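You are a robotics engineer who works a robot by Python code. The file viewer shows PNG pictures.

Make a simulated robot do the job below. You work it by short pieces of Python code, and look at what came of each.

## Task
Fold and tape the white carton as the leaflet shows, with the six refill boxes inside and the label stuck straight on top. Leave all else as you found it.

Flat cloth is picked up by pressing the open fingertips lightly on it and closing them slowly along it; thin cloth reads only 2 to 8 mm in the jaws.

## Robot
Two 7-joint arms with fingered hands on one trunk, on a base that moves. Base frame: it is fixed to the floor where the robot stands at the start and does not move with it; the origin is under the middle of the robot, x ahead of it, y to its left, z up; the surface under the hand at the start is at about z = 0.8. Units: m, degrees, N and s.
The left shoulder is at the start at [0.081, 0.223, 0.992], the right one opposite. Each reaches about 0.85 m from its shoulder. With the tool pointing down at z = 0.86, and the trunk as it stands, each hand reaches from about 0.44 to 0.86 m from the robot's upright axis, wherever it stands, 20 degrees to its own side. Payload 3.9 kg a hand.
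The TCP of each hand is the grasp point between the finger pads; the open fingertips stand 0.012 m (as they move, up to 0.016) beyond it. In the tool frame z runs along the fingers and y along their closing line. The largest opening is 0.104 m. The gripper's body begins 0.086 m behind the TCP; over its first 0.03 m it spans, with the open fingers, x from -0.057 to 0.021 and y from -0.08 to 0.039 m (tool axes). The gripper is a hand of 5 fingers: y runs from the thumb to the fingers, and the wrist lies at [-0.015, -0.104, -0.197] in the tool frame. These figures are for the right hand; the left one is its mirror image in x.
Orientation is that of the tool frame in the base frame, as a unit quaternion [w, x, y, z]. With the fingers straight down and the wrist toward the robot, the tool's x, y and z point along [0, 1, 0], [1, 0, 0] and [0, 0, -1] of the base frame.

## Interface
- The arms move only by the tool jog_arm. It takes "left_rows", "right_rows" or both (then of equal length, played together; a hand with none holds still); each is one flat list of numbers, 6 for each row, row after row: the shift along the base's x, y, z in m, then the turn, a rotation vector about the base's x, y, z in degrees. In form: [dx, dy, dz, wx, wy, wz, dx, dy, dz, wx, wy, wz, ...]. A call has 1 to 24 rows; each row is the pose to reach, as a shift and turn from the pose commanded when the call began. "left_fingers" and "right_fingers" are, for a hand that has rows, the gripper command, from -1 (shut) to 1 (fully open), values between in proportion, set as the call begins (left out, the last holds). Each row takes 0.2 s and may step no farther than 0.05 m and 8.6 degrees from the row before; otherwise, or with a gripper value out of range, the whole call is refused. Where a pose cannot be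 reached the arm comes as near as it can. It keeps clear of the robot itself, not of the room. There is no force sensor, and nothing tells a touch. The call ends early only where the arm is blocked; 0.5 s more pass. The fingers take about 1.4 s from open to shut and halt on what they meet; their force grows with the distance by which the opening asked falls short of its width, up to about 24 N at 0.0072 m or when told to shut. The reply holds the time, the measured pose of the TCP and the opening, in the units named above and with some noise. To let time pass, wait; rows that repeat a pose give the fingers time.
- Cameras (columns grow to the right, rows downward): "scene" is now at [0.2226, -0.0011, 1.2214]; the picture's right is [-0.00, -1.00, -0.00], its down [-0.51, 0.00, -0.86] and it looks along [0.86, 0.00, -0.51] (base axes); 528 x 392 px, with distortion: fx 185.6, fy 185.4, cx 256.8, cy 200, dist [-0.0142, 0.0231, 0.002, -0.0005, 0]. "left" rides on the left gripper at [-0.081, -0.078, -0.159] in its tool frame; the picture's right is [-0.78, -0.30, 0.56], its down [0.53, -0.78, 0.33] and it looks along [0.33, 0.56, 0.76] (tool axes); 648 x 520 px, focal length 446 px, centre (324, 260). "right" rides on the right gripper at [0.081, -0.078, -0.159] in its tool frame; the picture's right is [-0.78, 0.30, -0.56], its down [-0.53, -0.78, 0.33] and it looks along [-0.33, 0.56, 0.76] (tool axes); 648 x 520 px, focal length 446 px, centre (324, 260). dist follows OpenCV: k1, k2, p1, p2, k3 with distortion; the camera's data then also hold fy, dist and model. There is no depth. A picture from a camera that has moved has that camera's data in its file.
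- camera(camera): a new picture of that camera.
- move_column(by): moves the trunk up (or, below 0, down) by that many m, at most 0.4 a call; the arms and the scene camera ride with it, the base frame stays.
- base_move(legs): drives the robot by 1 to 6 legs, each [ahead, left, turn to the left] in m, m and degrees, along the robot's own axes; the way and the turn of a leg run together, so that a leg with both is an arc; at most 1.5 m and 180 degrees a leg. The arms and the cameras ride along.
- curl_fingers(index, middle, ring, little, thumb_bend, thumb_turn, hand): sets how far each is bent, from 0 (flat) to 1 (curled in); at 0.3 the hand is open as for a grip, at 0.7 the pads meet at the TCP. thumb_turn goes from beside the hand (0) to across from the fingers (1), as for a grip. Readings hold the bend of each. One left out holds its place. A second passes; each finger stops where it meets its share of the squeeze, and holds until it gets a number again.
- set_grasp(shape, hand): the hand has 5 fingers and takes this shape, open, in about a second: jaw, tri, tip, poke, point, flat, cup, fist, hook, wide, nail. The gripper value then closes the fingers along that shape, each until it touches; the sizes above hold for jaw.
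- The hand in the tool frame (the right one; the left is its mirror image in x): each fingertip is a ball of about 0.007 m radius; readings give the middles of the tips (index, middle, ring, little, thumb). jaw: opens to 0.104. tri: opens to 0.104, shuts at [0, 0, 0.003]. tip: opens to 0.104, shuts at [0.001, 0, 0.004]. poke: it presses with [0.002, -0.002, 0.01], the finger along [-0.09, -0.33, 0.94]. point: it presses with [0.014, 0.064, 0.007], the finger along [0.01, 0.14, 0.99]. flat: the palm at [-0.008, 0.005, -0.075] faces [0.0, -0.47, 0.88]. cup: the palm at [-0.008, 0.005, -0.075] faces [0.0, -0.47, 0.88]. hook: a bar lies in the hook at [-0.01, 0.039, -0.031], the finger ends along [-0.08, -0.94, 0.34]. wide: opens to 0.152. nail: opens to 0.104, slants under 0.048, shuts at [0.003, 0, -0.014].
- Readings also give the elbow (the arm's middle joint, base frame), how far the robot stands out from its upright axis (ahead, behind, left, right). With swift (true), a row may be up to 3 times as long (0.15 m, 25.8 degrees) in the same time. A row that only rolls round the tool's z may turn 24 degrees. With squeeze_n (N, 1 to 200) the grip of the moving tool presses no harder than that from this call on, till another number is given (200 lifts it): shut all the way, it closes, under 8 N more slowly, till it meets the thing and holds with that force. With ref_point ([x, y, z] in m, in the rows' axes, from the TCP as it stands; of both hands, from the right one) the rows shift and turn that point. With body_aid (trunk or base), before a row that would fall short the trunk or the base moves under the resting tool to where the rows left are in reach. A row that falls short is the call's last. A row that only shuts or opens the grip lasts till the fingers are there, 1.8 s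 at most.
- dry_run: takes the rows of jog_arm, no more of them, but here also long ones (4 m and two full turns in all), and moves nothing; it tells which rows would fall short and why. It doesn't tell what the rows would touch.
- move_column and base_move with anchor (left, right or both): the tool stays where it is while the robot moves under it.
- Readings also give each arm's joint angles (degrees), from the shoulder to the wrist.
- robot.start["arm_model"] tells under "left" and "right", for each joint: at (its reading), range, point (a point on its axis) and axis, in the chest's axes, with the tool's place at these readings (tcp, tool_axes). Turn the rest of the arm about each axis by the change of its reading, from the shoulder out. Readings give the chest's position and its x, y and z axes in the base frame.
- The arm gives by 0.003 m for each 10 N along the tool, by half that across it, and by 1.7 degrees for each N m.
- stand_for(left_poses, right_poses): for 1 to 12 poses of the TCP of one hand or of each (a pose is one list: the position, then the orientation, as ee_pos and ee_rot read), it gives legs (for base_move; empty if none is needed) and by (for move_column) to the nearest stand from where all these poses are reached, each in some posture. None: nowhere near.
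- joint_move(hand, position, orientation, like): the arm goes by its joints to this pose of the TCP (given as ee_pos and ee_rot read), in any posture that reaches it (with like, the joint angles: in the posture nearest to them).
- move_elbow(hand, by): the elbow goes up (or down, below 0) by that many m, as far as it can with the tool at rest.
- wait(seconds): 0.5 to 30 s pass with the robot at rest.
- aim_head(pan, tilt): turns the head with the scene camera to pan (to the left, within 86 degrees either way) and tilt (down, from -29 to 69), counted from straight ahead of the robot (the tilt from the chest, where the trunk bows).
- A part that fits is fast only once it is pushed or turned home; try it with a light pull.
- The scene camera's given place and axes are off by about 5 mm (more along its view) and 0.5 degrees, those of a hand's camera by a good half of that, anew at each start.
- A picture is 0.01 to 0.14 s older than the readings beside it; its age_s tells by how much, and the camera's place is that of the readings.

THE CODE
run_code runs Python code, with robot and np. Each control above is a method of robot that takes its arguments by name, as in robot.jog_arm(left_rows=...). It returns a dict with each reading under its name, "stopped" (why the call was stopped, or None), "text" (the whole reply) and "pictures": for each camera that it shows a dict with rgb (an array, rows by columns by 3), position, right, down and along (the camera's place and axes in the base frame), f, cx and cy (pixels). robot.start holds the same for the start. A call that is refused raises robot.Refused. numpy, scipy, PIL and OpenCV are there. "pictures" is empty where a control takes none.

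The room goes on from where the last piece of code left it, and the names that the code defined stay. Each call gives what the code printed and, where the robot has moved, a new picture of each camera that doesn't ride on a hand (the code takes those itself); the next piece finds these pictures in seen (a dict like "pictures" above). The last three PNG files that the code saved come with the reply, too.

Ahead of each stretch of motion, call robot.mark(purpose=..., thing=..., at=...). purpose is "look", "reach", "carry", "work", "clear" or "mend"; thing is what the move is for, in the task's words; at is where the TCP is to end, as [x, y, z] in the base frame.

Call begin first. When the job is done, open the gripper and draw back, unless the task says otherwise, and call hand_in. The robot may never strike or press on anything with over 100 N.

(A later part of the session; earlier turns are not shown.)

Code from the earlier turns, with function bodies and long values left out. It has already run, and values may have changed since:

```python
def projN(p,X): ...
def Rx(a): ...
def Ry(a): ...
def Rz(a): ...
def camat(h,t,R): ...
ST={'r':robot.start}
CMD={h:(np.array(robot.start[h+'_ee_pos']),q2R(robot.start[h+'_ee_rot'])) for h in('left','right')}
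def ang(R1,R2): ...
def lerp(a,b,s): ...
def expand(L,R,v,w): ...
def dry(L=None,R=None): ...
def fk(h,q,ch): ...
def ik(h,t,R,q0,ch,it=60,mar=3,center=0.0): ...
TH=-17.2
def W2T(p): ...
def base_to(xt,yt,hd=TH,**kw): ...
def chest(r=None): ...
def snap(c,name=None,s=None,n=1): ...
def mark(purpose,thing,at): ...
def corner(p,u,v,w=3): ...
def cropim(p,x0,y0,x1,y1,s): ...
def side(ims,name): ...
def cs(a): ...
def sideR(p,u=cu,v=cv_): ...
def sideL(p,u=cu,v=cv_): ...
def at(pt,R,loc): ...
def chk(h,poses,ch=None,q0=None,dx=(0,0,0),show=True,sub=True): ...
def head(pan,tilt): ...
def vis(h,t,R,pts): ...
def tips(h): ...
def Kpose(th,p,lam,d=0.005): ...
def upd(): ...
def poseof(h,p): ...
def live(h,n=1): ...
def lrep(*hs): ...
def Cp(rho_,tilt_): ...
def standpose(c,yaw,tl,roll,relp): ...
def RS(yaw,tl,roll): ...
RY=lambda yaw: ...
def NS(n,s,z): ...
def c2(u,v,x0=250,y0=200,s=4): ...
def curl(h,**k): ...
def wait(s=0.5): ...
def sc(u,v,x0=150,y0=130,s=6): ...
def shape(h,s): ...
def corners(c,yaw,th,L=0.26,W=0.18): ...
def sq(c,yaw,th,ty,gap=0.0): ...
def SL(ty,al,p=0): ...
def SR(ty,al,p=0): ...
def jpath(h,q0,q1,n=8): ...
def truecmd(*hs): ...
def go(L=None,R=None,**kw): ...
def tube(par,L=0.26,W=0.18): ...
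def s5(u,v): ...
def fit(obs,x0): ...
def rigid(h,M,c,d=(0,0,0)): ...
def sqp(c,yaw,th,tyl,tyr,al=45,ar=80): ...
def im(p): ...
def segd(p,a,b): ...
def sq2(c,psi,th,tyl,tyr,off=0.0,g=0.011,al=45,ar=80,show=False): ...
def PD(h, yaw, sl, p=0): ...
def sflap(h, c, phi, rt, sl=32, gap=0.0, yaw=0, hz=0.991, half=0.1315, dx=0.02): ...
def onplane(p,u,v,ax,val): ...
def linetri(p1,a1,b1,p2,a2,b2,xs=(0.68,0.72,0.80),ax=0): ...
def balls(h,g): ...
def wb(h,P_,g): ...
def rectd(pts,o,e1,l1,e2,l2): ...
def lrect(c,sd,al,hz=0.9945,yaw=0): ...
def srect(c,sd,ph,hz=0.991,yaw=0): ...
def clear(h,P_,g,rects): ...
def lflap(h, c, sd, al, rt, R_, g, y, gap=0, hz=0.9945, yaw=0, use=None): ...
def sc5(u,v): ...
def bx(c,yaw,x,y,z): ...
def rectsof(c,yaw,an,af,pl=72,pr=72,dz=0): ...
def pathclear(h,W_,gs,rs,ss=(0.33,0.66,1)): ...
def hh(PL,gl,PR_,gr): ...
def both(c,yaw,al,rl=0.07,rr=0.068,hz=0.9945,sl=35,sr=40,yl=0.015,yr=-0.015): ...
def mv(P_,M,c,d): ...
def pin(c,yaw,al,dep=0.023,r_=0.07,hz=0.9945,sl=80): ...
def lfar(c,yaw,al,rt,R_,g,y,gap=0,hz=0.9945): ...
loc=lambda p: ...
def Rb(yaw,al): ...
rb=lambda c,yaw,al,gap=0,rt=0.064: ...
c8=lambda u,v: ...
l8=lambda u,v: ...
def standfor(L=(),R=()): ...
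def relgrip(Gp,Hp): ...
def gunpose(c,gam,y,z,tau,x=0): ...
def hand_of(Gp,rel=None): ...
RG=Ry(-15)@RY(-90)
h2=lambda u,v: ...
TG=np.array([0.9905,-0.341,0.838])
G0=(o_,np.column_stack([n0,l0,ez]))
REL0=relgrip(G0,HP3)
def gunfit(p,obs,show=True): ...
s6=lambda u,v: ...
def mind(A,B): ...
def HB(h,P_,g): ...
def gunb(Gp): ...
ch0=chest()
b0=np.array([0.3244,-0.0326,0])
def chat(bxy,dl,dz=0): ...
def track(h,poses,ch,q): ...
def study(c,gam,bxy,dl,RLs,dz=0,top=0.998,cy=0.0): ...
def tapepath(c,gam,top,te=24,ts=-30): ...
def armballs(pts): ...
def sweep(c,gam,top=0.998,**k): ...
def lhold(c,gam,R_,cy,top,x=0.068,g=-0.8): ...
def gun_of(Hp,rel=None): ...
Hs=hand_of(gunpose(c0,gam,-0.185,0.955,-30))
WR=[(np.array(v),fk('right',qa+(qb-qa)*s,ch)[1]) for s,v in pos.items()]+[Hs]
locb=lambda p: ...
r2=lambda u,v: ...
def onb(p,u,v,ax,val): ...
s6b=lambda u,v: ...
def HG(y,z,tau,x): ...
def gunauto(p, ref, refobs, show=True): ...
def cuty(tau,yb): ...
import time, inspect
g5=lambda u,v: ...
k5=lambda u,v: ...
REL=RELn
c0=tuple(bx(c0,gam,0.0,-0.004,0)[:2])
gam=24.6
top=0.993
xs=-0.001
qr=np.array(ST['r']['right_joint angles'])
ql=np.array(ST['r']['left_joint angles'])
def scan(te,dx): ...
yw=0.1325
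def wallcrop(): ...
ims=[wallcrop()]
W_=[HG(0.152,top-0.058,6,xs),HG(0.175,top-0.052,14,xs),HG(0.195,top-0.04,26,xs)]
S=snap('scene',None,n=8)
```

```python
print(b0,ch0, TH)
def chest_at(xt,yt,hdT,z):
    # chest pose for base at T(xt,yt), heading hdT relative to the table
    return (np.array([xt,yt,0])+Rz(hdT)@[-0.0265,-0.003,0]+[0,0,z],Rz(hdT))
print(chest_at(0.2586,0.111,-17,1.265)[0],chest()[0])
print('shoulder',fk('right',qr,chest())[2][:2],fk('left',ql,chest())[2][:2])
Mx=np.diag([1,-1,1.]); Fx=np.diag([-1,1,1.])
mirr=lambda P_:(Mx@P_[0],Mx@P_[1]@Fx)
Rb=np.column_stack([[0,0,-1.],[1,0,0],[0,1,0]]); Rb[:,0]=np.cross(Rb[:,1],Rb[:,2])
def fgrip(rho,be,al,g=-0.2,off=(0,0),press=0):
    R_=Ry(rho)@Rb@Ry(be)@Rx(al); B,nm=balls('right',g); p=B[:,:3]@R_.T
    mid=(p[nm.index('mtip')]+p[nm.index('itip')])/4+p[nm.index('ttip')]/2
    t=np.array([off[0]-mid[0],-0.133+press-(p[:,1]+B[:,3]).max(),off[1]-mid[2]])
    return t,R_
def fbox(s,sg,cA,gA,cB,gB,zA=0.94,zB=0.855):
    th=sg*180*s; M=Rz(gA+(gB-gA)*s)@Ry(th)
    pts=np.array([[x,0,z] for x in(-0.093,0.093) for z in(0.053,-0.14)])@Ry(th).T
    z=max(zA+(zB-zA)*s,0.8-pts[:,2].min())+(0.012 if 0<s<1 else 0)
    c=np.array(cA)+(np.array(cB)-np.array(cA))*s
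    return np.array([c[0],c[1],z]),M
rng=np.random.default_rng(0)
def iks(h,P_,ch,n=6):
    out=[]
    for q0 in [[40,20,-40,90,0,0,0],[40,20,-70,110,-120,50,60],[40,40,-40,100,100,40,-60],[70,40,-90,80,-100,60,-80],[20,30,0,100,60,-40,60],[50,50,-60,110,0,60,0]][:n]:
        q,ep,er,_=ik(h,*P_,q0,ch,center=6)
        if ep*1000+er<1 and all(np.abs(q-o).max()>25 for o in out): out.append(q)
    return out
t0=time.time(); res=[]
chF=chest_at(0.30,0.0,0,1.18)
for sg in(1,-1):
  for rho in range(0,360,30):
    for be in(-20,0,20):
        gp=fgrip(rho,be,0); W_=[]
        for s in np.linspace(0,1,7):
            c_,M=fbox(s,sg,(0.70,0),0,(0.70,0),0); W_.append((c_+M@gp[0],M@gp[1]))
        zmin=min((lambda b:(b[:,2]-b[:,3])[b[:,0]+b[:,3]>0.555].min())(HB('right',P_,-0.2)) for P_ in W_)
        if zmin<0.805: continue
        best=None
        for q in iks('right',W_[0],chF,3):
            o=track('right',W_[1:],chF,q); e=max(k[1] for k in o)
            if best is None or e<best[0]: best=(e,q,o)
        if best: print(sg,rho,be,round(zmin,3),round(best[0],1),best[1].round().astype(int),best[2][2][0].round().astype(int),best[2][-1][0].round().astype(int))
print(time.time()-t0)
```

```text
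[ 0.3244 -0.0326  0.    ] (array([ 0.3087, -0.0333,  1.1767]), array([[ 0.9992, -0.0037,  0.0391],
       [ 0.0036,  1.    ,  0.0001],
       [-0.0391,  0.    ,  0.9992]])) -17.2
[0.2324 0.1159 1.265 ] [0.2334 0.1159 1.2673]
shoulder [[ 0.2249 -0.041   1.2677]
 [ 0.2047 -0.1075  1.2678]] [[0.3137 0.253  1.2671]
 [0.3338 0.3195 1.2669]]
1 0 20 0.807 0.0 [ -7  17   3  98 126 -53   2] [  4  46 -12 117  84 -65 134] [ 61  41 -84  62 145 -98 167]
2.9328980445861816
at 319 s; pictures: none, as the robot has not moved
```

```python
def boxd(P,lo,hi):
    d=np.maximum(np.maximum(np.array(lo)-P[:,:3],P[:,:3]-np.array(hi)),0); return (np.linalg.norm(d,axis=1)-P[:,3]).min()
GBhome=gunb(G0)
def obst(P,refills=True,gun=True):
    o={'table':boxd(P,(0.558,-2,0.7),(1.2,0.62,0.8)),'label':boxd(P,(0.595,-0.415,0.8),(0.785,-0.265,0.862)),'wall':0.62-(P[:,1]+P[:,3]).max()}
    if refills: o['tray']=boxd(P,(0.68,0.35,0.8),(0.96,0.60,0.862))
    if gun: o['gun']=mind(P,GBhome)
    m=(P[:,1]>-0.14-P[:,3])&(P[:,1]<0.31+P[:,3])&(P[:,2]<1.08+P[:,3])
    if m.any(): o['leaf']=(((0.915+0.3*(P[m,2]-0.8))-P[m,0])*0.96-P[m,3]).min()
    return o
LIM=np.array(robot.start['arm_model']['right']['range'])
jm=lambda q:np.minimum(q-LIM[:,0],LIM[:,1]-q).min()
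def flipW(h,par,sg,cB,gB,lift=0.0,ss=np.linspace(0,1,7),g=-0.2,press=0):
    rho,be,al,ox,oz=par; gp=fgrip(rho,be,al,g,(ox,oz),press)
    if h=='left': gp=mirr(gp)
    W_=[]
    for s in ss:
        c_,M=fbox(s,sg,c0,gam,cB,gB); c_=c_+[0,0,lift*np.sin(np.pi*s)]; W_.append((c_+M@gp[0],M@gp[1]))
    return W_
def flipscore(h,par,sg,cB,gB,ch,lift=0.0):
    W_=flipW(h,par,sg,cB,gB,lift)
    cl=min(min(obst(HB(h,P_,-0.2)).values()) for P_ in W_)
    if cl<0.0: return None
    best=None
    for q in iks(h,W_[0],ch,3):
        o=track(h,W_,ch,q); e=max(k[1] for k in o)
        if e>1: continue
        ca=min(min(obst(armballs(k[2])).values()) for k in o); j=min(jm(k[0]) for k in o)
        sc=min(cl,ca,j/500)
        if best is None or sc>best[0]: best=(round(sc,3),round(cl,3),round(ca,3),round(j),[k[0].round().astype(int).tolist() for k in o[::3]])
    return best
t0=time.time(); RES={}
chF=chest_at(0.29,0.0,0,1.15)
for sg in(1,-1):
  for cB,gB in(((0.67,0.03),0),((0.71,0.02),20)):
    for h in('right','left'):
        out=[]
        for rho in range(0,360,20):
            for be in(-25,0,25):
                for oz in(-0.02,0.02):
                    b=flipscore(h,(rho,be,0,0,oz),sg,cB,gB,chF,0.03)
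                    if b: out.append((b,(rho,be,oz)))
        out.sort(key=lambda k:-k[0][0]); RES[sg,cB,h]=out
        print(sg,cB,gB,h,len(out)); [print('   ',o) for o in out[:3]]
print(time.time()-t0)
```

```text
1 (0.67, 0.03) 0 right 0
1 (0.67, 0.03) 0 left 0
1 (0.71, 0.02) 20 right 0
1 (0.71, 0.02) 20 left 0
-1 (0.67, 0.03) 0 right 0
-1 (0.67, 0.03) 0 left 3
    ((np.float64(0.017), np.float64(0.017), np.float64(0.026), 16, [[44, 61, -69, 96, -26, 73, -62], [51, 74, -63, 119, -77, 45, -89], [16, 71, -60, 109, -134, -39, -129]]), (140, -25, -0.02))
    ((np.float64(0.009), np.float64(0.009), np.float64(0.024), 18, [[42, 61, -67, 96, -14, 77, -50], [52, 74, -63, 118, -65, 55, -83], [36, 73, -83, 109, -125, -29, -121]]), (160, -25, 0.02))
    ((np.float64(0.006), np.float64(0.011), np.float64(0.021), 3, [[33, 63, -57, 101, -21, 68, -15], [41, 75, -55, 118, -65, 46, -56], [-6, 7, 23, 104, -84, 74, -169]]), (180, 0, -0.02))
-1 (0.71, 0.02) 20 right 0
-1 (0.71, 0.02) 20 left 4
    ((np.float64(0.016), np.float64(0.016), np.float64(0.026), 9, [[33, 63, -57, 101, -21, 68, -15], [39, 78, -57, 127, -79, 35, -37], [-14, 57, -30, 118, -115, -19, -116]]), (180, 0, -0.02))
    ((np.float64(0.009), np.float64(0.018), np.float64(0.026), 5, [[44, 61, -69, 96, -26, 73, -62], [50, 77, -64, 128, -95, 38, -66], [-25, 41, -13, 122, -138, -14, -148]]), (140, -25, -0.02))
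    ((np.float64(0.009), np.float64(0.009), np.float64(0.024), 5, [[42, 61, -67, 96, -14, 77, -50], [49, 77, -64, 127, -76, 45, -66], [-26, 37, -10, 122, -135, 3, -139]]), (160, -25, 0.02))
29.423824310302734
at 319 s; pictures: none, as the robot has not moved
```

```python
t0=time.time()
for bp in((0.29,-0.12,18,1.15),(0.33,-0.10,15,1.22)):
  chF=chest_at(*bp)
  for sg in(-1,1):
   for cB,gB in(((0.67,0.04),0),((0.70,0.04),20)):
    for h in('right','left'):
        out=[]
        for rho in (range(120,241,20) if sg<0 else range(-60,61,20)):
            for be in(-30,-10,10,30):
                for oz in(-0.025,0,0.025):
                    b=flipscore(h,(rho,be,0,0,oz),sg,cB,gB,chF,0.03)
                    if b: out.append((b,(rho,be,oz)))
        out.sort(key=lambda k:-k[0][0])
        print(bp,sg,cB,gB,h,len(out)); [print('   ',[float(x) for x in o[0][:4]],o[0][4],o[1]) for o in out[:2]]
print(time.time()-t0)
```

```text
(0.29, -0.12, 18, 1.15) -1 (0.67, 0.04) 0 right 0
(0.29, -0.12, 18, 1.15) -1 (0.67, 0.04) 0 left 1
    [0.003, 0.003, 0.027, 16.0] [[57, 43, -75, 67, -17, 99, 6], [70, 57, -78, 88, -49, 71, -57], [16, 32, -9, 77, -62, 69, -156]] (200, 10, -0.025)
(0.29, -0.12, 18, 1.15) -1 (0.7, 0.04) 20 right 0
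(0.29, -0.12, 18, 1.15) -1 (0.7, 0.04) 20 left 8
    [0.03, 0.035, 0.058, 15.0] [[57, 41, -67, 66, -44, 100, -76], [60, 66, -68, 109, -80, 43, -110], [20, 60, -60, 98, -136, -47, -144]] (120, -30, -0.025)
    [0.015, 0.025, 0.035, 8.0] [[58, 38, -70, 61, -31, 107, -63], [67, 64, -73, 104, -68, 56, -104], [21, 64, -61, 103, -129, -31, -135]] (140, -30, 0)
(0.29, -0.12, 18, 1.15) 1 (0.67, 0.04) 0 right 0
(0.29, -0.12, 18, 1.15) 1 (0.67, 0.04) 0 left 0
(0.29, -0.12, 18, 1.15) 1 (0.7, 0.04) 20 right 0
(0.29, -0.12, 18, 1.15) 1 (0.7, 0.04) 20 left 3
    [0.001, 0.001, 0.011, 8.0] [[30, 52, -70, 93, 44, 62, 99], [95, 71, -128, 124, 147, 11, 90], [70, 50, -90, 75, 136, -82, 164]] (-20, 30, 0.025)
    [0.001, 0.001, 0.051, 3.0] [[21, 55, -64, 102, 52, 48, 103], [43, 75, -60, 127, 80, -31, 169], [78, 41, -105, 60, 154, -97, 169]] (0, 30, 0)
(0.33, -0.1, 15, 1.22) -1 (0.67, 0.04) 0 right 0
(0.33, -0.1, 15, 1.22) -1 (0.67, 0.04) 0 left 1
    [0.003, 0.003, 0.027, 8.0] [[46, 48, -73, 72, -21, 95, -3], [53, 63, -72, 97, -54, 63, -60], [3, 25, 2, 77, -67, 74, -164]] (200, 10, -0.025)
(0.33, -0.1, 15, 1.22) -1 (0.7, 0.04) 20 right 0
(0.33, -0.1, 15, 1.22) -1 (0.7, 0.04) 20 left 6
    [0.035, 0.035, 0.058, 20.0] [[43, 45, -61, 74, -49, 94, -80], [42, 72, -64, 116, -89, 32, -108], [6, 57, -56, 93, -140, -56, -149]] (120, -30, -0.025)
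    [0.025, 0.025, 0.035, 13.0] [[44, 43, -64, 68, -37, 102, -69], [49, 70, -68, 112, -75, 46, -105], [5, 61, -56, 98, -133, -40, -140]] (140, -30, 0)
(0.33, -0.1, 15, 1.22) 1 (0.67, 0.04) 0 right 0
(0.33, -0.1, 15, 1.22) 1 (0.67, 0.04) 0 left 0
(0.33, -0.1, 15, 1.22) 1 (0.7, 0.04) 20 right 0
(0.33, -0.1, 15, 1.22) 1 (0.7, 0.04) 20 left 1
    [0.001, 0.001, 0.011, 9.0] [[17, 49, -66, 88, 38, 70, 95], [39, 76, -85, 125, 138, 13, 82], [58, 56, -88, 82, 133, -73, 160]] (-20, 30, 0.025)
73.8743224143982
at 319 s; pictures: none, as the robot has not moved
```

```python
def tpath(c,ga,top_,rel,te=37,ts=-30):
    K=[(-0.16,top_-0.045,ts),(-0.142,top_-0.05,ts),(-0.142,top_,ts),(-0.13,top_+0.009,-20),(-0.08,top_+0.009,-5),(0.05,top_+0.009,15),(0.128,top_+0.009,te-3),(0.139,top_,te),(0.139,top_-0.056,te),(0.141,top_-0.056,7),(0.19,top_-0.03,15)]
    return [hand_of(gunpose(c,ga,*k),rel) for k in K]
t0=time.time()
for cB,gB in(((0.70,0.04),20),((0.71,0.04),10)):
  for rel,nm in((REL,'slip'),(REL0,'fresh')):
    W_=tpath(cB,gB,0.905,rel)
    print(cB,gB,nm,{k:round(min(obst(HB('right',P_,1),False,False).get(k,9) for P_ in W_),3) for k in('table','label','leaf')})
    for bp in((0.325,-0.033,0,1.177),(0.30,0.05,0,1.177),(0.28,0.08,-10,1.177),(0.26,0.11,-17,1.177),(0.26,0.11,-17,1.12),(0.28,0.15,-17,1.15),(0.28,0.12,0,1.15),(0.25,0.10,0,1.12)):
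        ch_=chest_at(*bp); best=None
        for q0 in([32,77,-44,116,6,29,-1],[50,50,-70,120,-100,20,80]):
            q,ep,er,_=ik('right',*W_[0],q0,ch_,center=6); o=track('right',W_,ch_,q); e=max(k[1] for k in o)
            r_=(round(e,1),round(min(jm(k[0]) for k in o)),o[0][0].round().astype(int).tolist(),o[8][0].round().astype(int).tolist())
            if best is None or r_[0]<best[0]-0.5: best=r_
        print('   ',bp,*best)
print(time.time()-t0)
```

```text
(0.7, 0.04) 20 slip {'table': np.float64(0.033), 'label': np.float64(-0.022), 'leaf': np.float64(0.206)}
    (0.325, -0.033, 0, 1.177) 0.0 6 [9, 57, -38, 115, 10, 24, -36] [43, -13, -92, 107, -8, -79, -72]
    (0.3, 0.05, 0, 1.177) 0.0 3 [12, 66, -39, 104, 14, 38, -31] [48, 2, -92, 121, -5, -79, -69]
    (0.28, 0.08, -10, 1.177) 0.0 11 [32, 53, -49, 89, -4, 44, -13] [60, 2, -99, 120, 2, -69, -62]
    (0.26, 0.11, -17, 1.177) 0.0 18 [43, 42, -54, 74, -11, 53, -5] [67, 3, -102, 119, 6, -59, -60]
    (0.26, 0.11, -17, 1.12) 0.0 15 [46, 45, -53, 81, -12, 48, 1] [84, 0, -103, 123, 15, -60, -49]
    (0.28, 0.15, -17, 1.15) 0.0 10 [43, 48, -52, 76, -10, 56, -2] [76, 8, -105, 129, 8, -61, -53]
    (0.28, 0.12, 0, 1.15) 16.0 3 [16, 72, -39, 96, 14, 48, -23] [55, 14, -90, 133, 2, -78, -67]
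    (0.25, 0.1, 0, 1.12) 0.0 5 [25, 68, -40, 96, 9, 42, -16] [78, 11, -99, 128, 12, -73, -50]
(0.7, 0.04) 20 fresh {'table': np.float64(0.073), 'label': np.float64(0.011), 'leaf': np.float64(0.203)}
    (0.325, -0.033, 0, 1.177) 33.8 3 [25, 65, -51, 117, 2, 17, -10] [46, -20, -90, 101, -1, -90, -63]
    (0.3, 0.05, 0, 1.177) 0.1 5 [25, 71, -49, 106, 3, 32, -6] [74, -9, -103, 116, 17, -87, -35]
    (0.28, 0.08, -10, 1.177) 0.0 12 [43, 57, -58, 91, -13, 41, 10] [73, -8, -103, 116, 17, -79, -43]
    (0.26, 0.11, -17, 1.177) 0.0 14 [52, 44, -63, 75, -18, 51, 14] [75, -6, -103, 115, 19, -70, -47]
    (0.26, 0.11, -17, 1.12) 0.1 8 [57, 48, -63, 81, -20, 48, 22] [78, -7, -94, 118, -153, 75, 128]
    (0.28, 0.15, -17, 1.15) 0.1 3 [53, 50, -61, 77, -18, 55, 17] [69, 1, -95, 126, -161, 77, 124]
    (0.28, 0.12, 0, 1.15) 10.3 3 [29, 75, -47, 97, 2, 44, 1] [77, 4, -100, 128, -161, 87, 142]
    (0.25, 0.1, 0, 1.12) 0.1 3 [39, 72, -51, 96, -4, 40, 10] [80, 3, -95, 123, -155, 84, 137]
(0.71, 0.04) 10 slip {'table': np.float64(0.033), 'label': np.float64(-0.014), 'leaf': np.float64(0.224)}
    (0.325, -0.033, 0, 1.177) 6.4 3 [-8, 52, -25, 124, 18, 14, -53] [48, -19, -92, 95, -8, -82, -64]
    (0.3, 0.05, 0, 1.177) 0.0 4 [-6, 66, -25, 115, 29, 29, -52] [42, -4, -85, 111, -10, -81, -72]
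    (0.28, 0.08, -10, 1.177) 0.0 13 [19, 57, -42, 102, 6, 31, -26] [55, -4, -93, 110, 0, -73, -64]
    (0.26, 0.11, -17, 1.177) 0.0 17 [33, 48, -49, 89, -5, 38, -13] [61, -4, -96, 109, 5, -65, -63]
    (0.26, 0.11, -17, 1.12) 0.0 16 [37, 52, -49, 96, -6, 33, -6] [77, -6, -98, 112, 15, -68, -54]
    (0.28, 0.15, -17, 1.15) 0.0 12 [33, 55, -47, 91, -3, 41, -11] [70, 2, -99, 120, 8, -69, -56]
    (0.28, 0.12, 0, 1.15) 7.0 3 [-1, 78, -29, 108, 36, 40, -46] [52, 8, -85, 123, -1, -82, -68]
    (0.25, 0.1, 0, 1.12) 0.0 8 [7, 73, -28, 109, 28, 31, -37] [71, 6, -92, 118, 11, -79, -54]
(0.71, 0.04) 10 fresh {'table': np.float64(0.073), 'label': np.float64(0.02), 'leaf': np.float64(0.221)}
    (0.325, -0.033, 0, 1.177) 86.9 3 [3, 62, -32, 128, 18, 4, -33] [45, -20, -85, 91, -5, -95, -61]
    (0.3, 0.05, 0, 1.177) 0.7 3 [5, 75, -34, 118, 26, 21, -32] [69, -12, -98, 104, 15, -90, -39]
    (0.28, 0.08, -10, 1.177) 0.0 9 [33, 63, -53, 104, -5, 26, 1] [71, -13, -99, 104, 17, -82, -43]
    (0.26, 0.11, -17, 1.177) 0.0 9 [45, 53, -60, 91, -15, 35, 11] [71, -12, -98, 103, 18, -75, -48]
    (0.26, 0.11, -17, 1.12) 0.0 9 [52, 56, -61, 96, -17, 31, 20] [87, -14, -99, 106, 31, -74, -40]
    (0.28, 0.15, -17, 1.15) 0.1 14 [45, 59, -58, 92, -13, 39, 13] [82, -7, -102, 114, 24, -76, -39]
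    (0.28, 0.12, 0, 1.15) 0.1 4 [12, 84, -38, 110, 25, 33, -21] [84, -1, -102, 117, 24, -87, -30]
    (0.25, 0.1, 0, 1.12) 0.1 9 [24, 79, -41, 109, 13, 26, -7] [90, -3, -101, 111, 31, -81, -31]
41.910412311553955
at 319 s; pictures: none, as the robot has not moved
```

```python
Rp=snap('right',None,n=2)
side([cropim(Rp,40,70,170,265,5),cropim(Rp,280,270,400,390,5)],'c2.png')
WRk=list(WR)
chH=(ch0[0].copy(),ch0[1].copy())
HP=hand_of(G0,REL); print(HP[0],HP[1].round(3))
for nm,ch_ in(('old',chH),('x.345',(chH[0]+[0.02,0,0],chH[1])),('low',(chH[0]+[0.01,0,-0.04],chH[1])),('y',(chH[0]+[0.02,-0.04,-0.02],chH[1]))):
    q,ep,er,pts=ik('right',HP[0],HP[1],[77,28,-83,61,-141,89,-56],ch_,center=6); print(nm,q.round(),round(ep*1000,1),round(er,1),np.linalg.norm(pts[5]-pts[1]).round(3))
for cB,gB in(((0.705,0.075),15),((0.70,0.06),20)):
  for ch_ in(chH,(chH[0]+[0.01,0,-0.04],chH[1])):
    out=[]
    for rho in(100,120,140):
        for be in(-35,-25,-15):
            for oz in(-0.012,):
                b=flipscore('left',(rho,be,0,0,oz),-1,cB,gB,ch_,0.03)
                if b: out.append((b,(rho,be,oz)))
    out.sort(key=lambda k:-k[0][0]); print(cB,gB); [print('   ',[float(x) for x in o[0][:4]],o[0][4],o[1]) for o in out[:3]]
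```

```text
[ 0.9897 -0.3357  0.8423] [[ 1.     0.023 -0.005]
 [ 0.023 -1.    -0.013]
 [-0.005  0.013 -1.   ]]
old [  80.    0. -104.    5. -116.   82.  -79.] 9.2 0.5 0.631
x.345 [  81.   10.  -97.   26. -123.   88.  -70.] 0.0 0.0 0.623
low [  84.    9.  -97.   24. -122.   90.  -73.] 0.0 0.0 0.625
y [  83.    7.  -97.   27. -122.   92.  -67.] 0.0 0.0 0.621
(0.705, 0.075) 15
    [0.017, 0.026, 0.036, 8.0] [[20, 62, -42, 100, -36, 79, -58], [22, 91, -44, 128, -74, 29, -94], [26, 79, -88, 110, -112, -61, -152]] (140, -25, -0.012)
    [0.003, 0.003, 0.014, 10.0] [[39, 73, -68, 108, -28, 64, -59], [33, 93, -62, 131, -72, 14, -94], [8, 73, -66, 102, -126, -62, -135]] (140, -15, -0.012)
(0.705, 0.075) 15
    [0.008, 0.026, 0.036, 4.0] [[39, 72, -64, 107, -24, 72, -63], [42, 95, -57, 132, -70, 32, -92], [33, 85, -95, 119, -110, -60, -154]] (140, -25, -0.012)
    [0.003, 0.003, 0.014, 5.0] [[41, 78, -66, 114, -26, 63, -56], [39, 99, -63, 136, -68, 17, -93], [12, 81, -71, 111, -122, -62, -138]] (140, -15, -0.012)
(0.7, 0.06) 20
(0.7, 0.06) 20
at 319 s; pictures: c2.png
```

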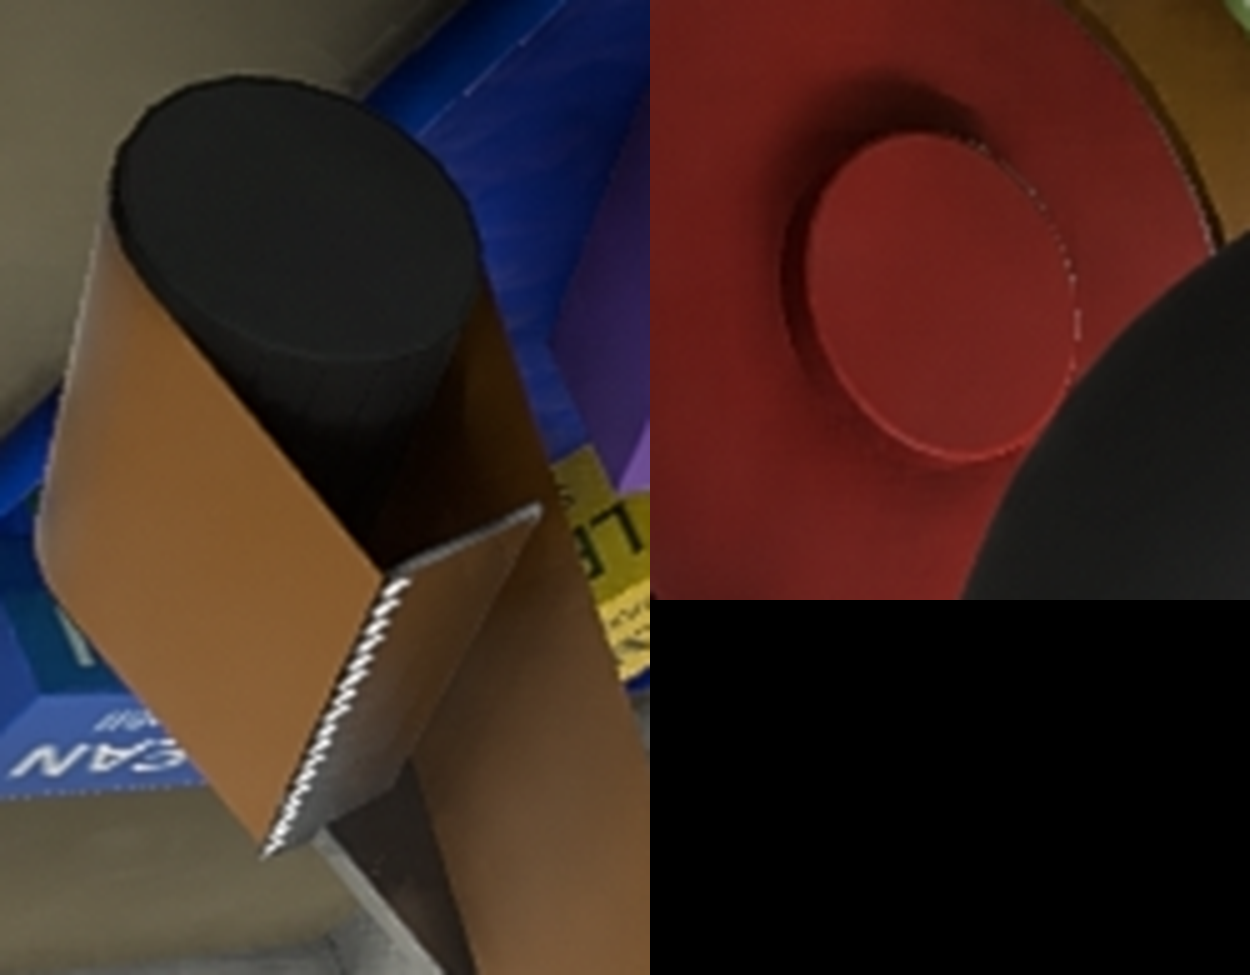

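```python
Gn,REL=gunfit(Rp,{'roller':g5(295,218),'btip':g5(384,576),'bbot':g5(263,855),'broot':g5(540,510),'knob':k5(942,296)})
print(REL[0].round(4),REL[1].round(3))
PL1=(CMD['left'][0]+Rz(gam)@[0.02,0,0.10],CMD['left'][1])
PR1=HG(0.175,1.045,15,xs)
oL=track('left',[PL1],chest(),np.array(ST['r']['left_joint angles'])); oR=track('right',[PR1],chest(),np.array(ST['r']['right_joint angles']))
def allR(P_,pts): return np.vstack([gunb(gun_of(P_)),HB('right',P_,1),armballs(pts)])
def allL(P_,pts,g=-0.8): return np.vstack([HB('left',P_,g),armballs(pts)])
print(oL[0][0].round(),oL[0][1],oR[0][0].round(),oR[0][1],'gap',mind(allR(PR1,oR[0][2]),allL(PL1,oL[0][2])))
# after the base move
bA=W2T([*ST['r']['robot x, y, heading'][:2],0]); bB=np.array([0.343,-0.04,0])
ride=lambda P_:(bB+Rz(17)@(P_[0]-bA),Rz(17)@P_[1])
PL2,PR2=ride(PL1),ride(PR1); ch2=chest_at(0.343,-0.04,0,1.267)
print('L',PL2[0],obst(allL(PL2,oL[0][2])[:30],gun=False),'R',PR2[0],locb(gun_of(PR2)[0]))
dz=np.array([0,0,0.09])
WRr=[HG(0.05,1.05,8,-0.02),HG(-0.09,1.05,-10,-0.02),(Hs[0]+dz+[0.0,0,0],Hs[1])]
o=track('right',WRr,ch2,oR[0][0]); oL2=track('left',[PL2],ch2,oL[0][0])
cur=PR2
for P_,k in zip(WRr,o):
    print(k[0].round(),round(k[1],1),'gap',[round(mind(allR(lerp(cur,P_,s),k[2])[:45],allL(PL2,oL2[0][2])),3) for s in(0.3,0.6,1)],locb(gun_of(P_)[0])); cur=P_
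legp=[bx(c0,gam,0,-0.134,z) for z in(0.99,0.97,0.95,0.93)]
for P_ in [WRr[-1]]+[(w_[0]+dz,w_[1]) for w_ in WRk[-2:-6:-1]]:
    v_,c_=vis('right',*P_,legp); print(np.round(v_),locb(c_['position']),np.round(projN(c_,np.array(legp))).T.tolist())
```

```text
gun shift mm [ 3.9  2.2 -3.9] turn deg (n,l,a) [ -4.1 -14.5   0.1] res [ 1.1  0.5 -0.6 -0.4 -0.5 -0.7 -0.7  0.6  0.8 -0.2]
[-0.1203 -0.0036  0.0144] [[ 0.981  0.192  0.   ]
 [-0.192  0.981  0.027]
 [-0.005  0.026 -1.   ]]
[ 101.   41.  -98.   92.  -76.   68. -104.] 0.0038060498053966007 [  37.   10.  -55.  134. -142.   63.   81.] 0.04894332865207185 gap 0.0015011535234559295
L [0.8264 0.0603 1.1144] {'table': np.float64(0.2885000000000001), 'label': np.float64(0.39793908811090434), 'wall': np.float64(0.19888105659947986), 'tray': np.float64(0.3254877979836121)} R [0.6519 0.1158 1.1631] [0.0304 0.1094 1.046 ]
[  15.    0.  -41.  141. -154.   72.   72.] 45.0 gap [np.float64(0.022), np.float64(0.047), np.float64(0.082)] [-0.0211  0.05    1.051 ]
[  4.  33.  -5. 141. -98.  48.  64.] 1.4 gap [np.float64(0.108), np.float64(0.113), np.float64(0.141)] [-0.0211 -0.09    1.051 ]
[  5.  39.   6. 118. -66.  51.  57.] 0.0 gap [np.float64(0.159), np.float64(0.175), np.float64(0.217)] [-0.0166 -0.1819  1.0432]
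[-50. -50. -50. -50.] [-0.1834 -0.2991  1.0703] [[-22.0, 53.0], [-79.0, 35.0], [-142.0, 16.0], [-210.0, -5.0]]
[-50. -50. -50. -50.] [-0.1443 -0.3845  1.0836] [[157.0, -32.0], [125.0, -62.0], [91.0, -94.0], [56.0, -127.0]]
[ 42.  19. -50. -50.] [-0.0981 -0.4624  1.1246] [[308.0, 43.0], [294.0, 19.0], [281.0, -5.0], [267.0, -29.0]]
[14. 34. 53. 71.] [-0.0439 -0.5126  1.1819] [[378.0, 180.0], [372.0, 162.0], [365.0, 145.0], [359.0, 128.0]]
[0. 0. 4. 8.] [ 0.0195 -0.5187  1.2387] [[399.0, 335.0], [394.0, 319.0], [390.0, 304.0], [385.0, 289.0]]
at 319 s; pictures: none, as the robot has not moved
```

```python
qr=np.array(ST['r']['right_joint angles']); ql=np.array(ST['r']['left_joint angles']); ch=chest()
WR1=[HG(0.18,1.01,26,-0.015),HG(0.13,1.03,24,-0.03),HG(0.0,1.035,10,-0.035),HG(-0.11,1.06,-10,-0.03)]
WL1=[None,None,(CMD['left'][0]+[0.005,0,0.02],CMD['left'][1]),(CMD['left'][0]+[-0.01,0.06,0.10],CMD['left'][1])]
P_=expand(WL1,WR1,0.04,7.5); oR=track('right',P_['right'],ch,qr); oL=track('left',P_['left'],ch,ql)
for a,b,ka,kb in zip(P_['right'],P_['left'],oR,oL): print(ka[0].round(),round(ka[1],1),round(kb[1],1),'gap',round(mind(allR(a,ka[2]),allL(b,kb[2])),3))
PL2,PR2=ride(WL1[-1]),ride(WR1[-1])
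print('L',PL2[0],obst(HB('left',PL2,-0.8),gun=False),'R',PR2[0],obst(allR(PR2,oR[-1][2])[:45],gun=False),locb(gun_of(PR2)[0]))
sh=np.array([0.012,-0.005,0.09])
WR2=[(w_[0]+sh,w_[1]) for w_ in WRk[-2::-1]]
o=track('right',WR2,ch2,oR[-1][0]); cur=PR2
for P_,k in zip(WR2,o):
    A_=np.vstack([np.vstack([gunb(gun_of(lerp(cur,P_,s))),HB('right',lerp(cur,P_,s),1)]) for s in(0.33,0.66,1)])
    lb=np.c_[[locb(p) for p in A_[:,:3]],A_[:,3]] if False else np.column_stack([np.array([locb(p) for p in A_[:,:3]]),A_[:,3]])
    print(P_[0].round(3),k[0].round(),round(k[1],1),round(ang(cur[1],P_[1])),{a:round(float(b),3) for a,b in obst(A_,gun=False).items()},'box',round(boxd(lb,(-0.093,-0.135,0.8),(0.093,0.135,0.995)),3)); cur=P_
print(ang(WR2[-1][1],hand_of(G0)[1]))
```

```text
[  32.    9.  -68.  132. -158.   63.   77.] 0.1 0.0 gap 0.035
[  35.    8.  -65.  135. -154.   68.   79.] 0.1 0.0 gap -0.003
[  36.   13.  -61.  138. -148.   67.   78.] 0.1 0.0 gap -0.003
[  37.   17.  -56.  139. -141.   65.   77.] 0.1 0.0 gap 0.014
[  37.   24.  -50.  138. -131.   59.   73.] 0.0 0.0 gap 0.052
[  37.   31.  -45.  135. -119.   52.   67.] 0.0 0.0 gap 0.044
[  37.   38.  -42.  132. -105.   46.   60.] 0.0 0.0 gap 0.046
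[ 37.  43. -39. 127. -91.  43.  50.] 0.0 0.0 gap 0.062
[ 37.  45. -36. 120. -77.  43.  41.] 0.0 0.0 gap 0.083
[ 36.  45. -32. 114. -66.  47.  34.] 0.0 0.0 gap 0.092
[ 37.  44. -29. 106. -57.  51.  30.] 0.0 0.0 gap 0.11
[ 39.  43. -27.  98. -51.  56.  27.] 0.0 0.0 gap 0.146
L [0.7843 0.1015 1.1144] {'table': np.float64(0.2885000000000001), 'label': np.float64(0.42820519659290807), 'wall': np.float64(0.36505509544701437), 'tray': np.float64(0.29967502716028854)} R [ 0.854  -0.1555  1.1788] {'table': np.float64(0.2489999999999999), 'label': np.float64(0.2147036979843406), 'wall': np.float64(0.6674694982674151), 'tray': np.float64(0.49321417624610386), 'leaf': np.float64(0.1125641327307699)} [ 0.086  -0.1716  1.061 ]
[ 0.824 -0.263  1.158] [ 21.  58. -14. 104. -43.  54.  17.] 0.0 10 {'table': 0.227, 'label': 0.167, 'wall': 0.701, 'tray': 0.526} box 0.074
[ 0.847 -0.285  1.16 ] [ 38.  58. -24.  91. -50.  72.  -1.] 0.0 28 {'table': 0.226, 'label': 0.17, 'wall': 0.753, 'tray': 0.613} box 0.148
[ 0.872 -0.305  1.15 ] [ 60.  57. -44.  79. -58.  84. -22.] 0.0 28 {'table': 0.236, 'label': 0.203, 'wall': 0.76, 'tray': 0.597} box 0.16
[ 0.902 -0.32   1.13 ] [ 81.  53. -69.  69. -69.  88. -41.] 0.0 29 {'table': 0.248, 'label': 0.199, 'wall': 0.8, 'tray': 0.596} box 0.105
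[ 0.937 -0.33   1.105] [ 94.  44. -89.  64. -82.  86. -54.] 0.0 30 {'table': 0.193, 'label': 0.131, 'wall': 0.873, 'tray': 0.631} box 0.114
[ 0.967 -0.34   1.065] [  96.   36. -100.   64. -100.   83.  -56.] 0.0 26 {'table': 0.154, 'label': 0.093, 'wall': 0.891, 'tray': 0.657} box 0.195
[ 0.982 -0.345  1.015] [  93.   29. -107.   63. -115.   82.  -52.] 0.0 18 {'table': 0.123, 'label': 0.078, 'wall': 0.838, 'tray': 0.648} box 0.224
17.533860031867135
at 319 s; pictures: none, as the robot has not moved
```

```python
ptsL=fk('left',ql,ch)[2]
WR1=[HG(0.175,1.005,31,-0.025),HG(0.125,1.027,32,-0.04),HG(0.06,1.03,24,-0.045),HG(-0.02,1.035,8,-0.04),HG(-0.11,1.06,-10,-0.03)]
WL1=[None,None,None,(CMD['left'][0]+[0.003,0,0.025],CMD['left'][1]),(CMD['left'][0]+[-0.01,0.06,0.10],CMD['left'][1])]
P_=expand(WL1,WR1,0.04,7.5); oR=track('right',P_['right'],ch,qr)
gaps=[]
for a,b,ka in zip(P_['right'],P_['left'],oR):
    gaps.append(round(mind(allR(a,ka[2]),allL(b,ptsL+(b[0]-CMD['left'][0])*0.5)),3))
print(gaps,[round(k[1],1) for k in oR],[round(jm(k[0])) for k in oR])
r=dry(L=[w_ or CMD['left'] for w_ in WL1],R=WR1)
if min(gaps)>0.02 and 'fall short' not in r['text']:
    mark('carry','tape gun back to its place',WR1[-1][0])
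    go(L=WL1,R=WR1,v=0.04)
    Lp=snap('left','l.png',2)
```

```text
[np.float64(0.068), np.float64(0.049), np.float64(0.044), np.float64(0.044), np.float64(0.051), np.float64(0.054), np.float64(0.052), np.float64(0.053), np.float64(0.061), np.float64(0.074), np.float64(0.092), np.float64(0.095), np.float64(0.114), np.float64(0.146)] [np.float64(0.1), np.float64(0.1), np.float64(0.1), np.float64(2.8), np.float64(2.5), np.float64(0.1), np.float64(0.0), np.float64(0.0), np.float64(0.0), np.float64(0.0), np.float64(0.0), np.float64(0.0), np.float64(0.0), np.float64(0.0)] [4, 6, 5, 3, 3, 3, 5, 9, 14, 20, 26, 32, 39, 46]
every row is in reach
left fingertips at the last pose, as now bent (base frame): [[0.731, -0.111, 1.107], [0.733, -0.096, 1.101], [0.738, -0.08, 1.097], [0.749, -0.064, 1.099], [0.713, -0.097, 1.12]]
right fingertips at the last pose, as now bent (base frame): [[0.629, -0.293, 1.17], [0.633, -0.294, 1.188], [0.63, -0.298, 1.205], [0.608, -0.298, 1.221], [0.648, -0.408, 1.18]]
t 322.6
 left: pos [0.7213 0.119  1.1151] err [-0.7  1.5  0.7]mm 0.1deg w=0.0121 q=[118.6, 48.9, -119.2, 103.7, -66.2, 58.2, -107.6]
 right: pos [ 0.7142 -0.1492  1.1768] err [ 0.7 -0.6 -2. ]mm 0.3deg w=0.1 q=[38.9, 43.8, -27.3, 99.0, -51.5, 55.6, 28.1]
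at 323 s; pictures: scene, l.png
```

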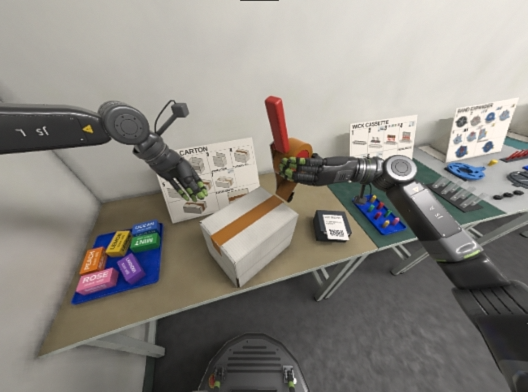

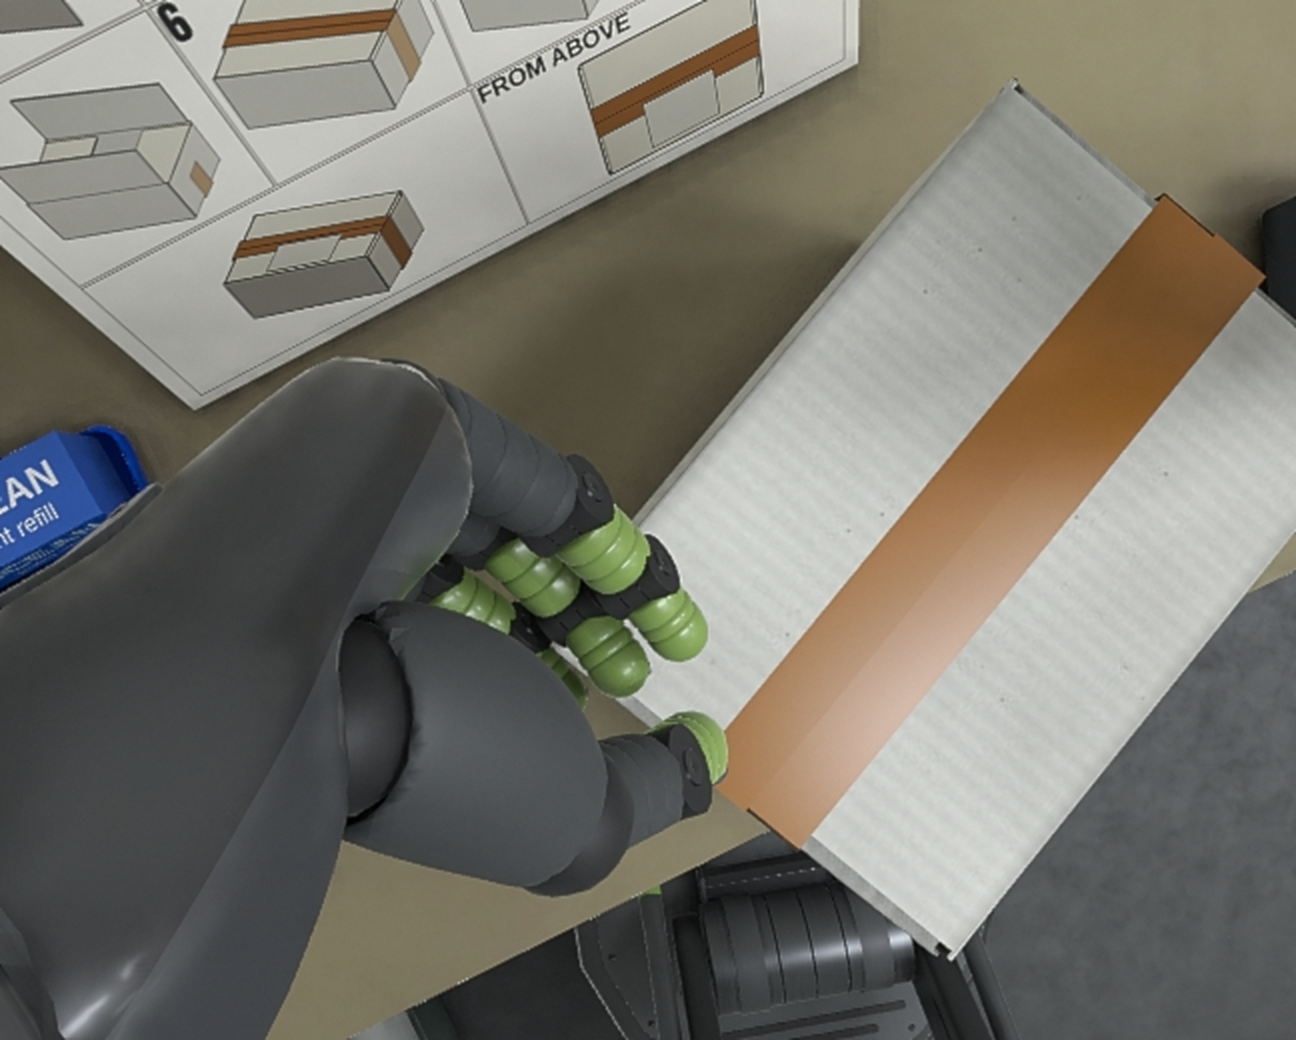

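```python
S_a=snap('scene',None,n=10); L_a=Lp
mark('carry','tape gun back to its place',WR2[3][0])
base_to(0.343,-0.04,TH); truecmd()
print(CMD['left'][0],CMD['right'][0],chest()[0])
Wr=WR2[1:4]
Wl=[(np.array([0.72,0.20,1.12]),CMD['left'][1])]
r=dry(R=Wr)
if 'fall short' not in r['text']:
    go(R=Wr,v=0.04,w=8)
    Rp=snap('right','r.png',2,n=2)
```

```text
base T [ 0.3481 -0.0424  0.    ] -16.7 None
left cmd shift [-0.5  0.  -0.8] 4
right cmd shift [0.4 1.3 0.6] 5
[0.7833 0.1054 1.1147] [ 0.8562 -0.151   1.1781] [ 0.3199 -0.0429  1.265 ]
every row is in reach
right fingertips at the last pose, as now bent (base frame): [[0.747, -0.584, 1.073], [0.738, -0.569, 1.077], [0.726, -0.56, 1.086], [0.7, -0.565, 1.095], [0.792, -0.566, 1.181]]
t 327.6
 right: pos [ 0.9006 -0.3214  1.129 ] err [-1.4 -1.4 -1. ]mm 0.4deg w=0.1 q=[65.5, 47.7, -38.4, 71.9, -85.1, 100.7, -37.5]
at 328 s; pictures: scene, r.png
```

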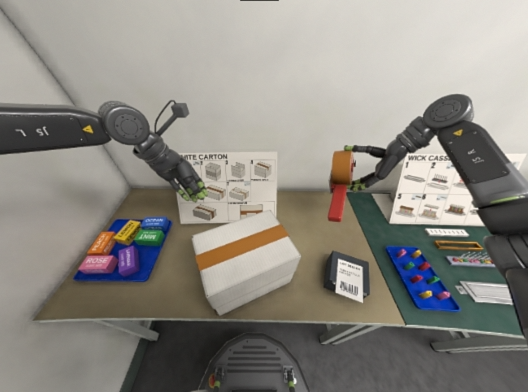

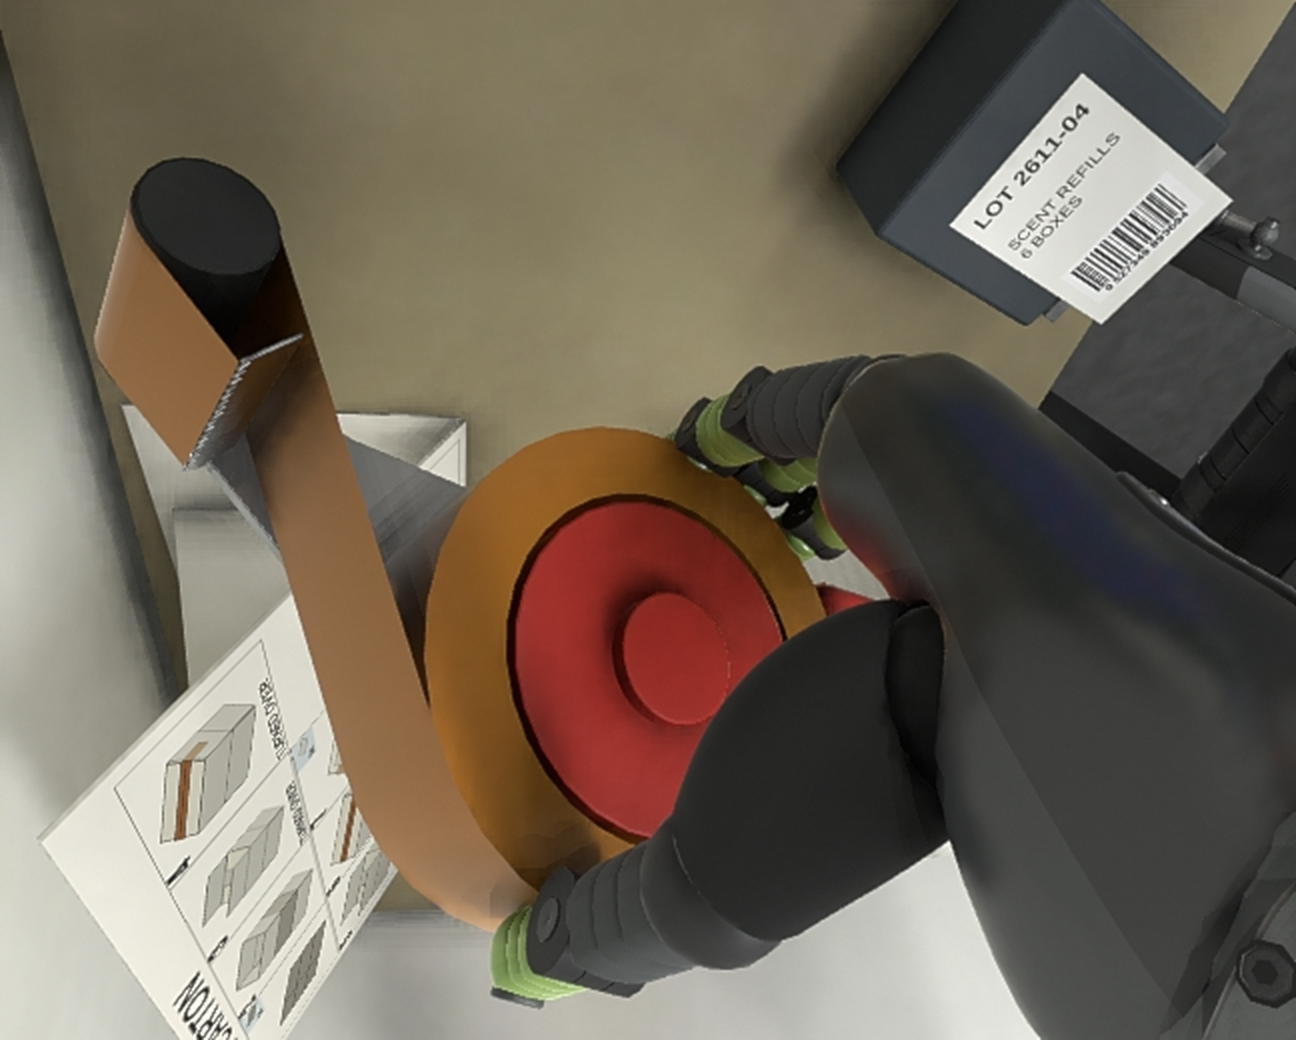

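```python
R_lab=Rp
def mask_gun(P_,pts):
    c_=camat('right',*P_); o=c_['position']; B=gunb(gun_of(P_)); out=[]
    for p in pts:
        d=(p-o)/np.linalg.norm(p-o); v=B[:,:3]-o; out.append((np.linalg.norm(v-np.outer(v@d,d),axis=1)-B[:,3]).min())
    return np.round(out,3)
HP=hand_of((G0[0]+[-0.008,0,0],G0[1]))
for nm,P_ in [('2',WR2[2]),('2.5',lerp(WR2[2],WR2[3],0.5)),('3',WR2[3]),('4',WR2[4]),('5',WR2[5]),('6',WR2[6]),('6lo',(WR2[6][0]-[0,0,0.09],WR2[6][1])),('3lo',(WR2[3][0]-[0,0,0.09],WR2[3][1])),('4lo',(WR2[4][0]-[0,0,0.09],WR2[4][1])),('home',HP)]:
    v_,c_=vis('right',*P_,legp); print(nm,np.round(v_),mask_gun(P_,legp),np.round(projN(c_,np.array(legp))).T.tolist())
for d in([0.03,0,0],[0.05,0,0],[0,0,0.04],[0,-0.05,0],[-0.05,0,0],[-0.08,-0.02,0],[-0.05,-0.04,0.03]):
    P_=(WR2[3][0]+d,WR2[3][1]); v_,c_=vis('right',*P_,legp); print(d,np.round(v_),mask_gun(P_,legp),np.round(projN(c_,np.array(legp))).T.tolist())
```

```text
2 [11. 30. 49. 67.] [0.03  0.035 0.04  0.044] [[389.0, 180.0], [383.0, 163.0], [377.0, 145.0], [370.0, 129.0]]
2.5 [0. 0. 0. 0.] [0.007 0.009 0.012 0.017] [[402.0, 258.0], [397.0, 242.0], [392.0, 226.0], [387.0, 212.0]]
3 [0. 0. 0. 9.] [-0.007 -0.011 -0.014 -0.007] [[408.0, 338.0], [403.0, 322.0], [399.0, 307.0], [394.0, 293.0]]
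4 [-50.   0.   0.   0.] [0.024 0.018 0.013 0.007] [[412.0, 529.0], [405.0, 509.0], [399.0, 492.0], [394.0, 476.0]]
5 [-50. -50. -50. -50.] [0.084 0.078 0.072 0.067] [[450.0, 827.0], [434.0, 790.0], [420.0, 758.0], [408.0, 730.0]]
6 [-50. -50. -50. -50.] [0.127 0.122 0.117 0.112] [[644.0, 1397.0], [587.0, 1283.0], [542.0, 1194.0], [505.0, 1123.0]]
6lo [-50. -50. -50. -50.] [0.147 0.143 0.139 0.134] [[1395.0, 2888.0], [1077.0, 2256.0], [889.0, 1884.0], [766.0, 1639.0]]
3lo [0. 0. 0. 0.] [ 0.008  0.003  0.    -0.001] [[434.0, 423.0], [428.0, 402.0], [422.0, 382.0], [416.0, 363.0]]
4lo [-50. -50. -50. -50.] [0.056 0.048 0.041 0.034] [[452.0, 644.0], [441.0, 613.0], [431.0, 586.0], [423.0, 561.0]]
home [-50. -50. -50. -50.] [0.154 0.151 0.147 0.143] [[2598.0, 3307.0], [1872.0, 2519.0], [1462.0, 2073.0], [1198.0, 1787.0]]
[0.03, 0, 0] [0. 0. 0. 2.] [-0.007 -0.017 -0.01  -0.001] [[435.0, 338.0], [430.0, 322.0], [424.0, 308.0], [419.0, 294.0]]
[0.05, 0, 0] [0. 0. 0. 0.] [-0.011 -0.011 -0.007 -0.002] [[453.0, 338.0], [447.0, 323.0], [441.0, 308.0], [436.0, 295.0]]
[0, 0, 0.04] [0. 9. 0. 0.] [-0.014 -0.007 -0.003 -0.002] [[399.0, 307.0], [394.0, 293.0], [390.0, 279.0], [386.0, 267.0]]
[0, -0.05, 0] [0. 0. 0. 0.] [-0.011 -0.015 -0.018 -0.017] [[393.0, 364.0], [389.0, 349.0], [385.0, 334.0], [381.0, 320.0]]
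[-0.05, 0, 0] [ 0.  9. 23. 17.] [-0.03  -0.026 -0.021 -0.023] [[361.0, 337.0], [358.0, 321.0], [354.0, 305.0], [351.0, 291.0]]
[-0.08, -0.02, 0] [16. 23. 32. 40.] [-0.02  -0.02  -0.023 -0.029] [[328.0, 348.0], [325.0, 332.0], [323.0, 316.0], [321.0, 302.0]]
[-0.05, -0.04, 0.03] [ 4. 16. 28. 25.] [-0.031 -0.025 -0.026 -0.029] [[347.0, 336.0], [344.0, 321.0], [341.0, 307.0], [339.0, 294.0]]
at 328 s; pictures: none, as the robot has not moved
```

```python
PV=(WR2[3][0]+[-0.012,0,0],WR2[2][1])
v_,c_=vis('right',*PV,legp); print(v_,mask_gun(PV,legp),np.round(projN(c_,np.array(legp))).T.tolist())
if v_.min()<8: PV=(WR2[2][0]+[0,-0.015,-0.01],WR2[2][1]); print(vis('right',*PV,legp)[0])
mark('look','tape leg on the right end wall',PV[0])
go(R=[PV],w=8)
Rp=snap('right','r.png',2,n=3)
```

```text
[ 0.      1.91   20.055  38.4879] [0.027 0.032 0.037 0.041] [[411.0, 202.0], [404.0, 184.0], [397.0, 167.0], [391.0, 151.0]]
[ 0.     13.6579 31.9293 49.5336]
t 328.9
 right: pos [ 0.8706 -0.321   1.1397] err [-1.4 -1.  -0.3]mm 0.2deg w=0.0996 q=[50.6, 54.1, -27.5, 78.9, -65.9, 91.2, -20.1]
at 329 s; pictures: scene, r.png
```

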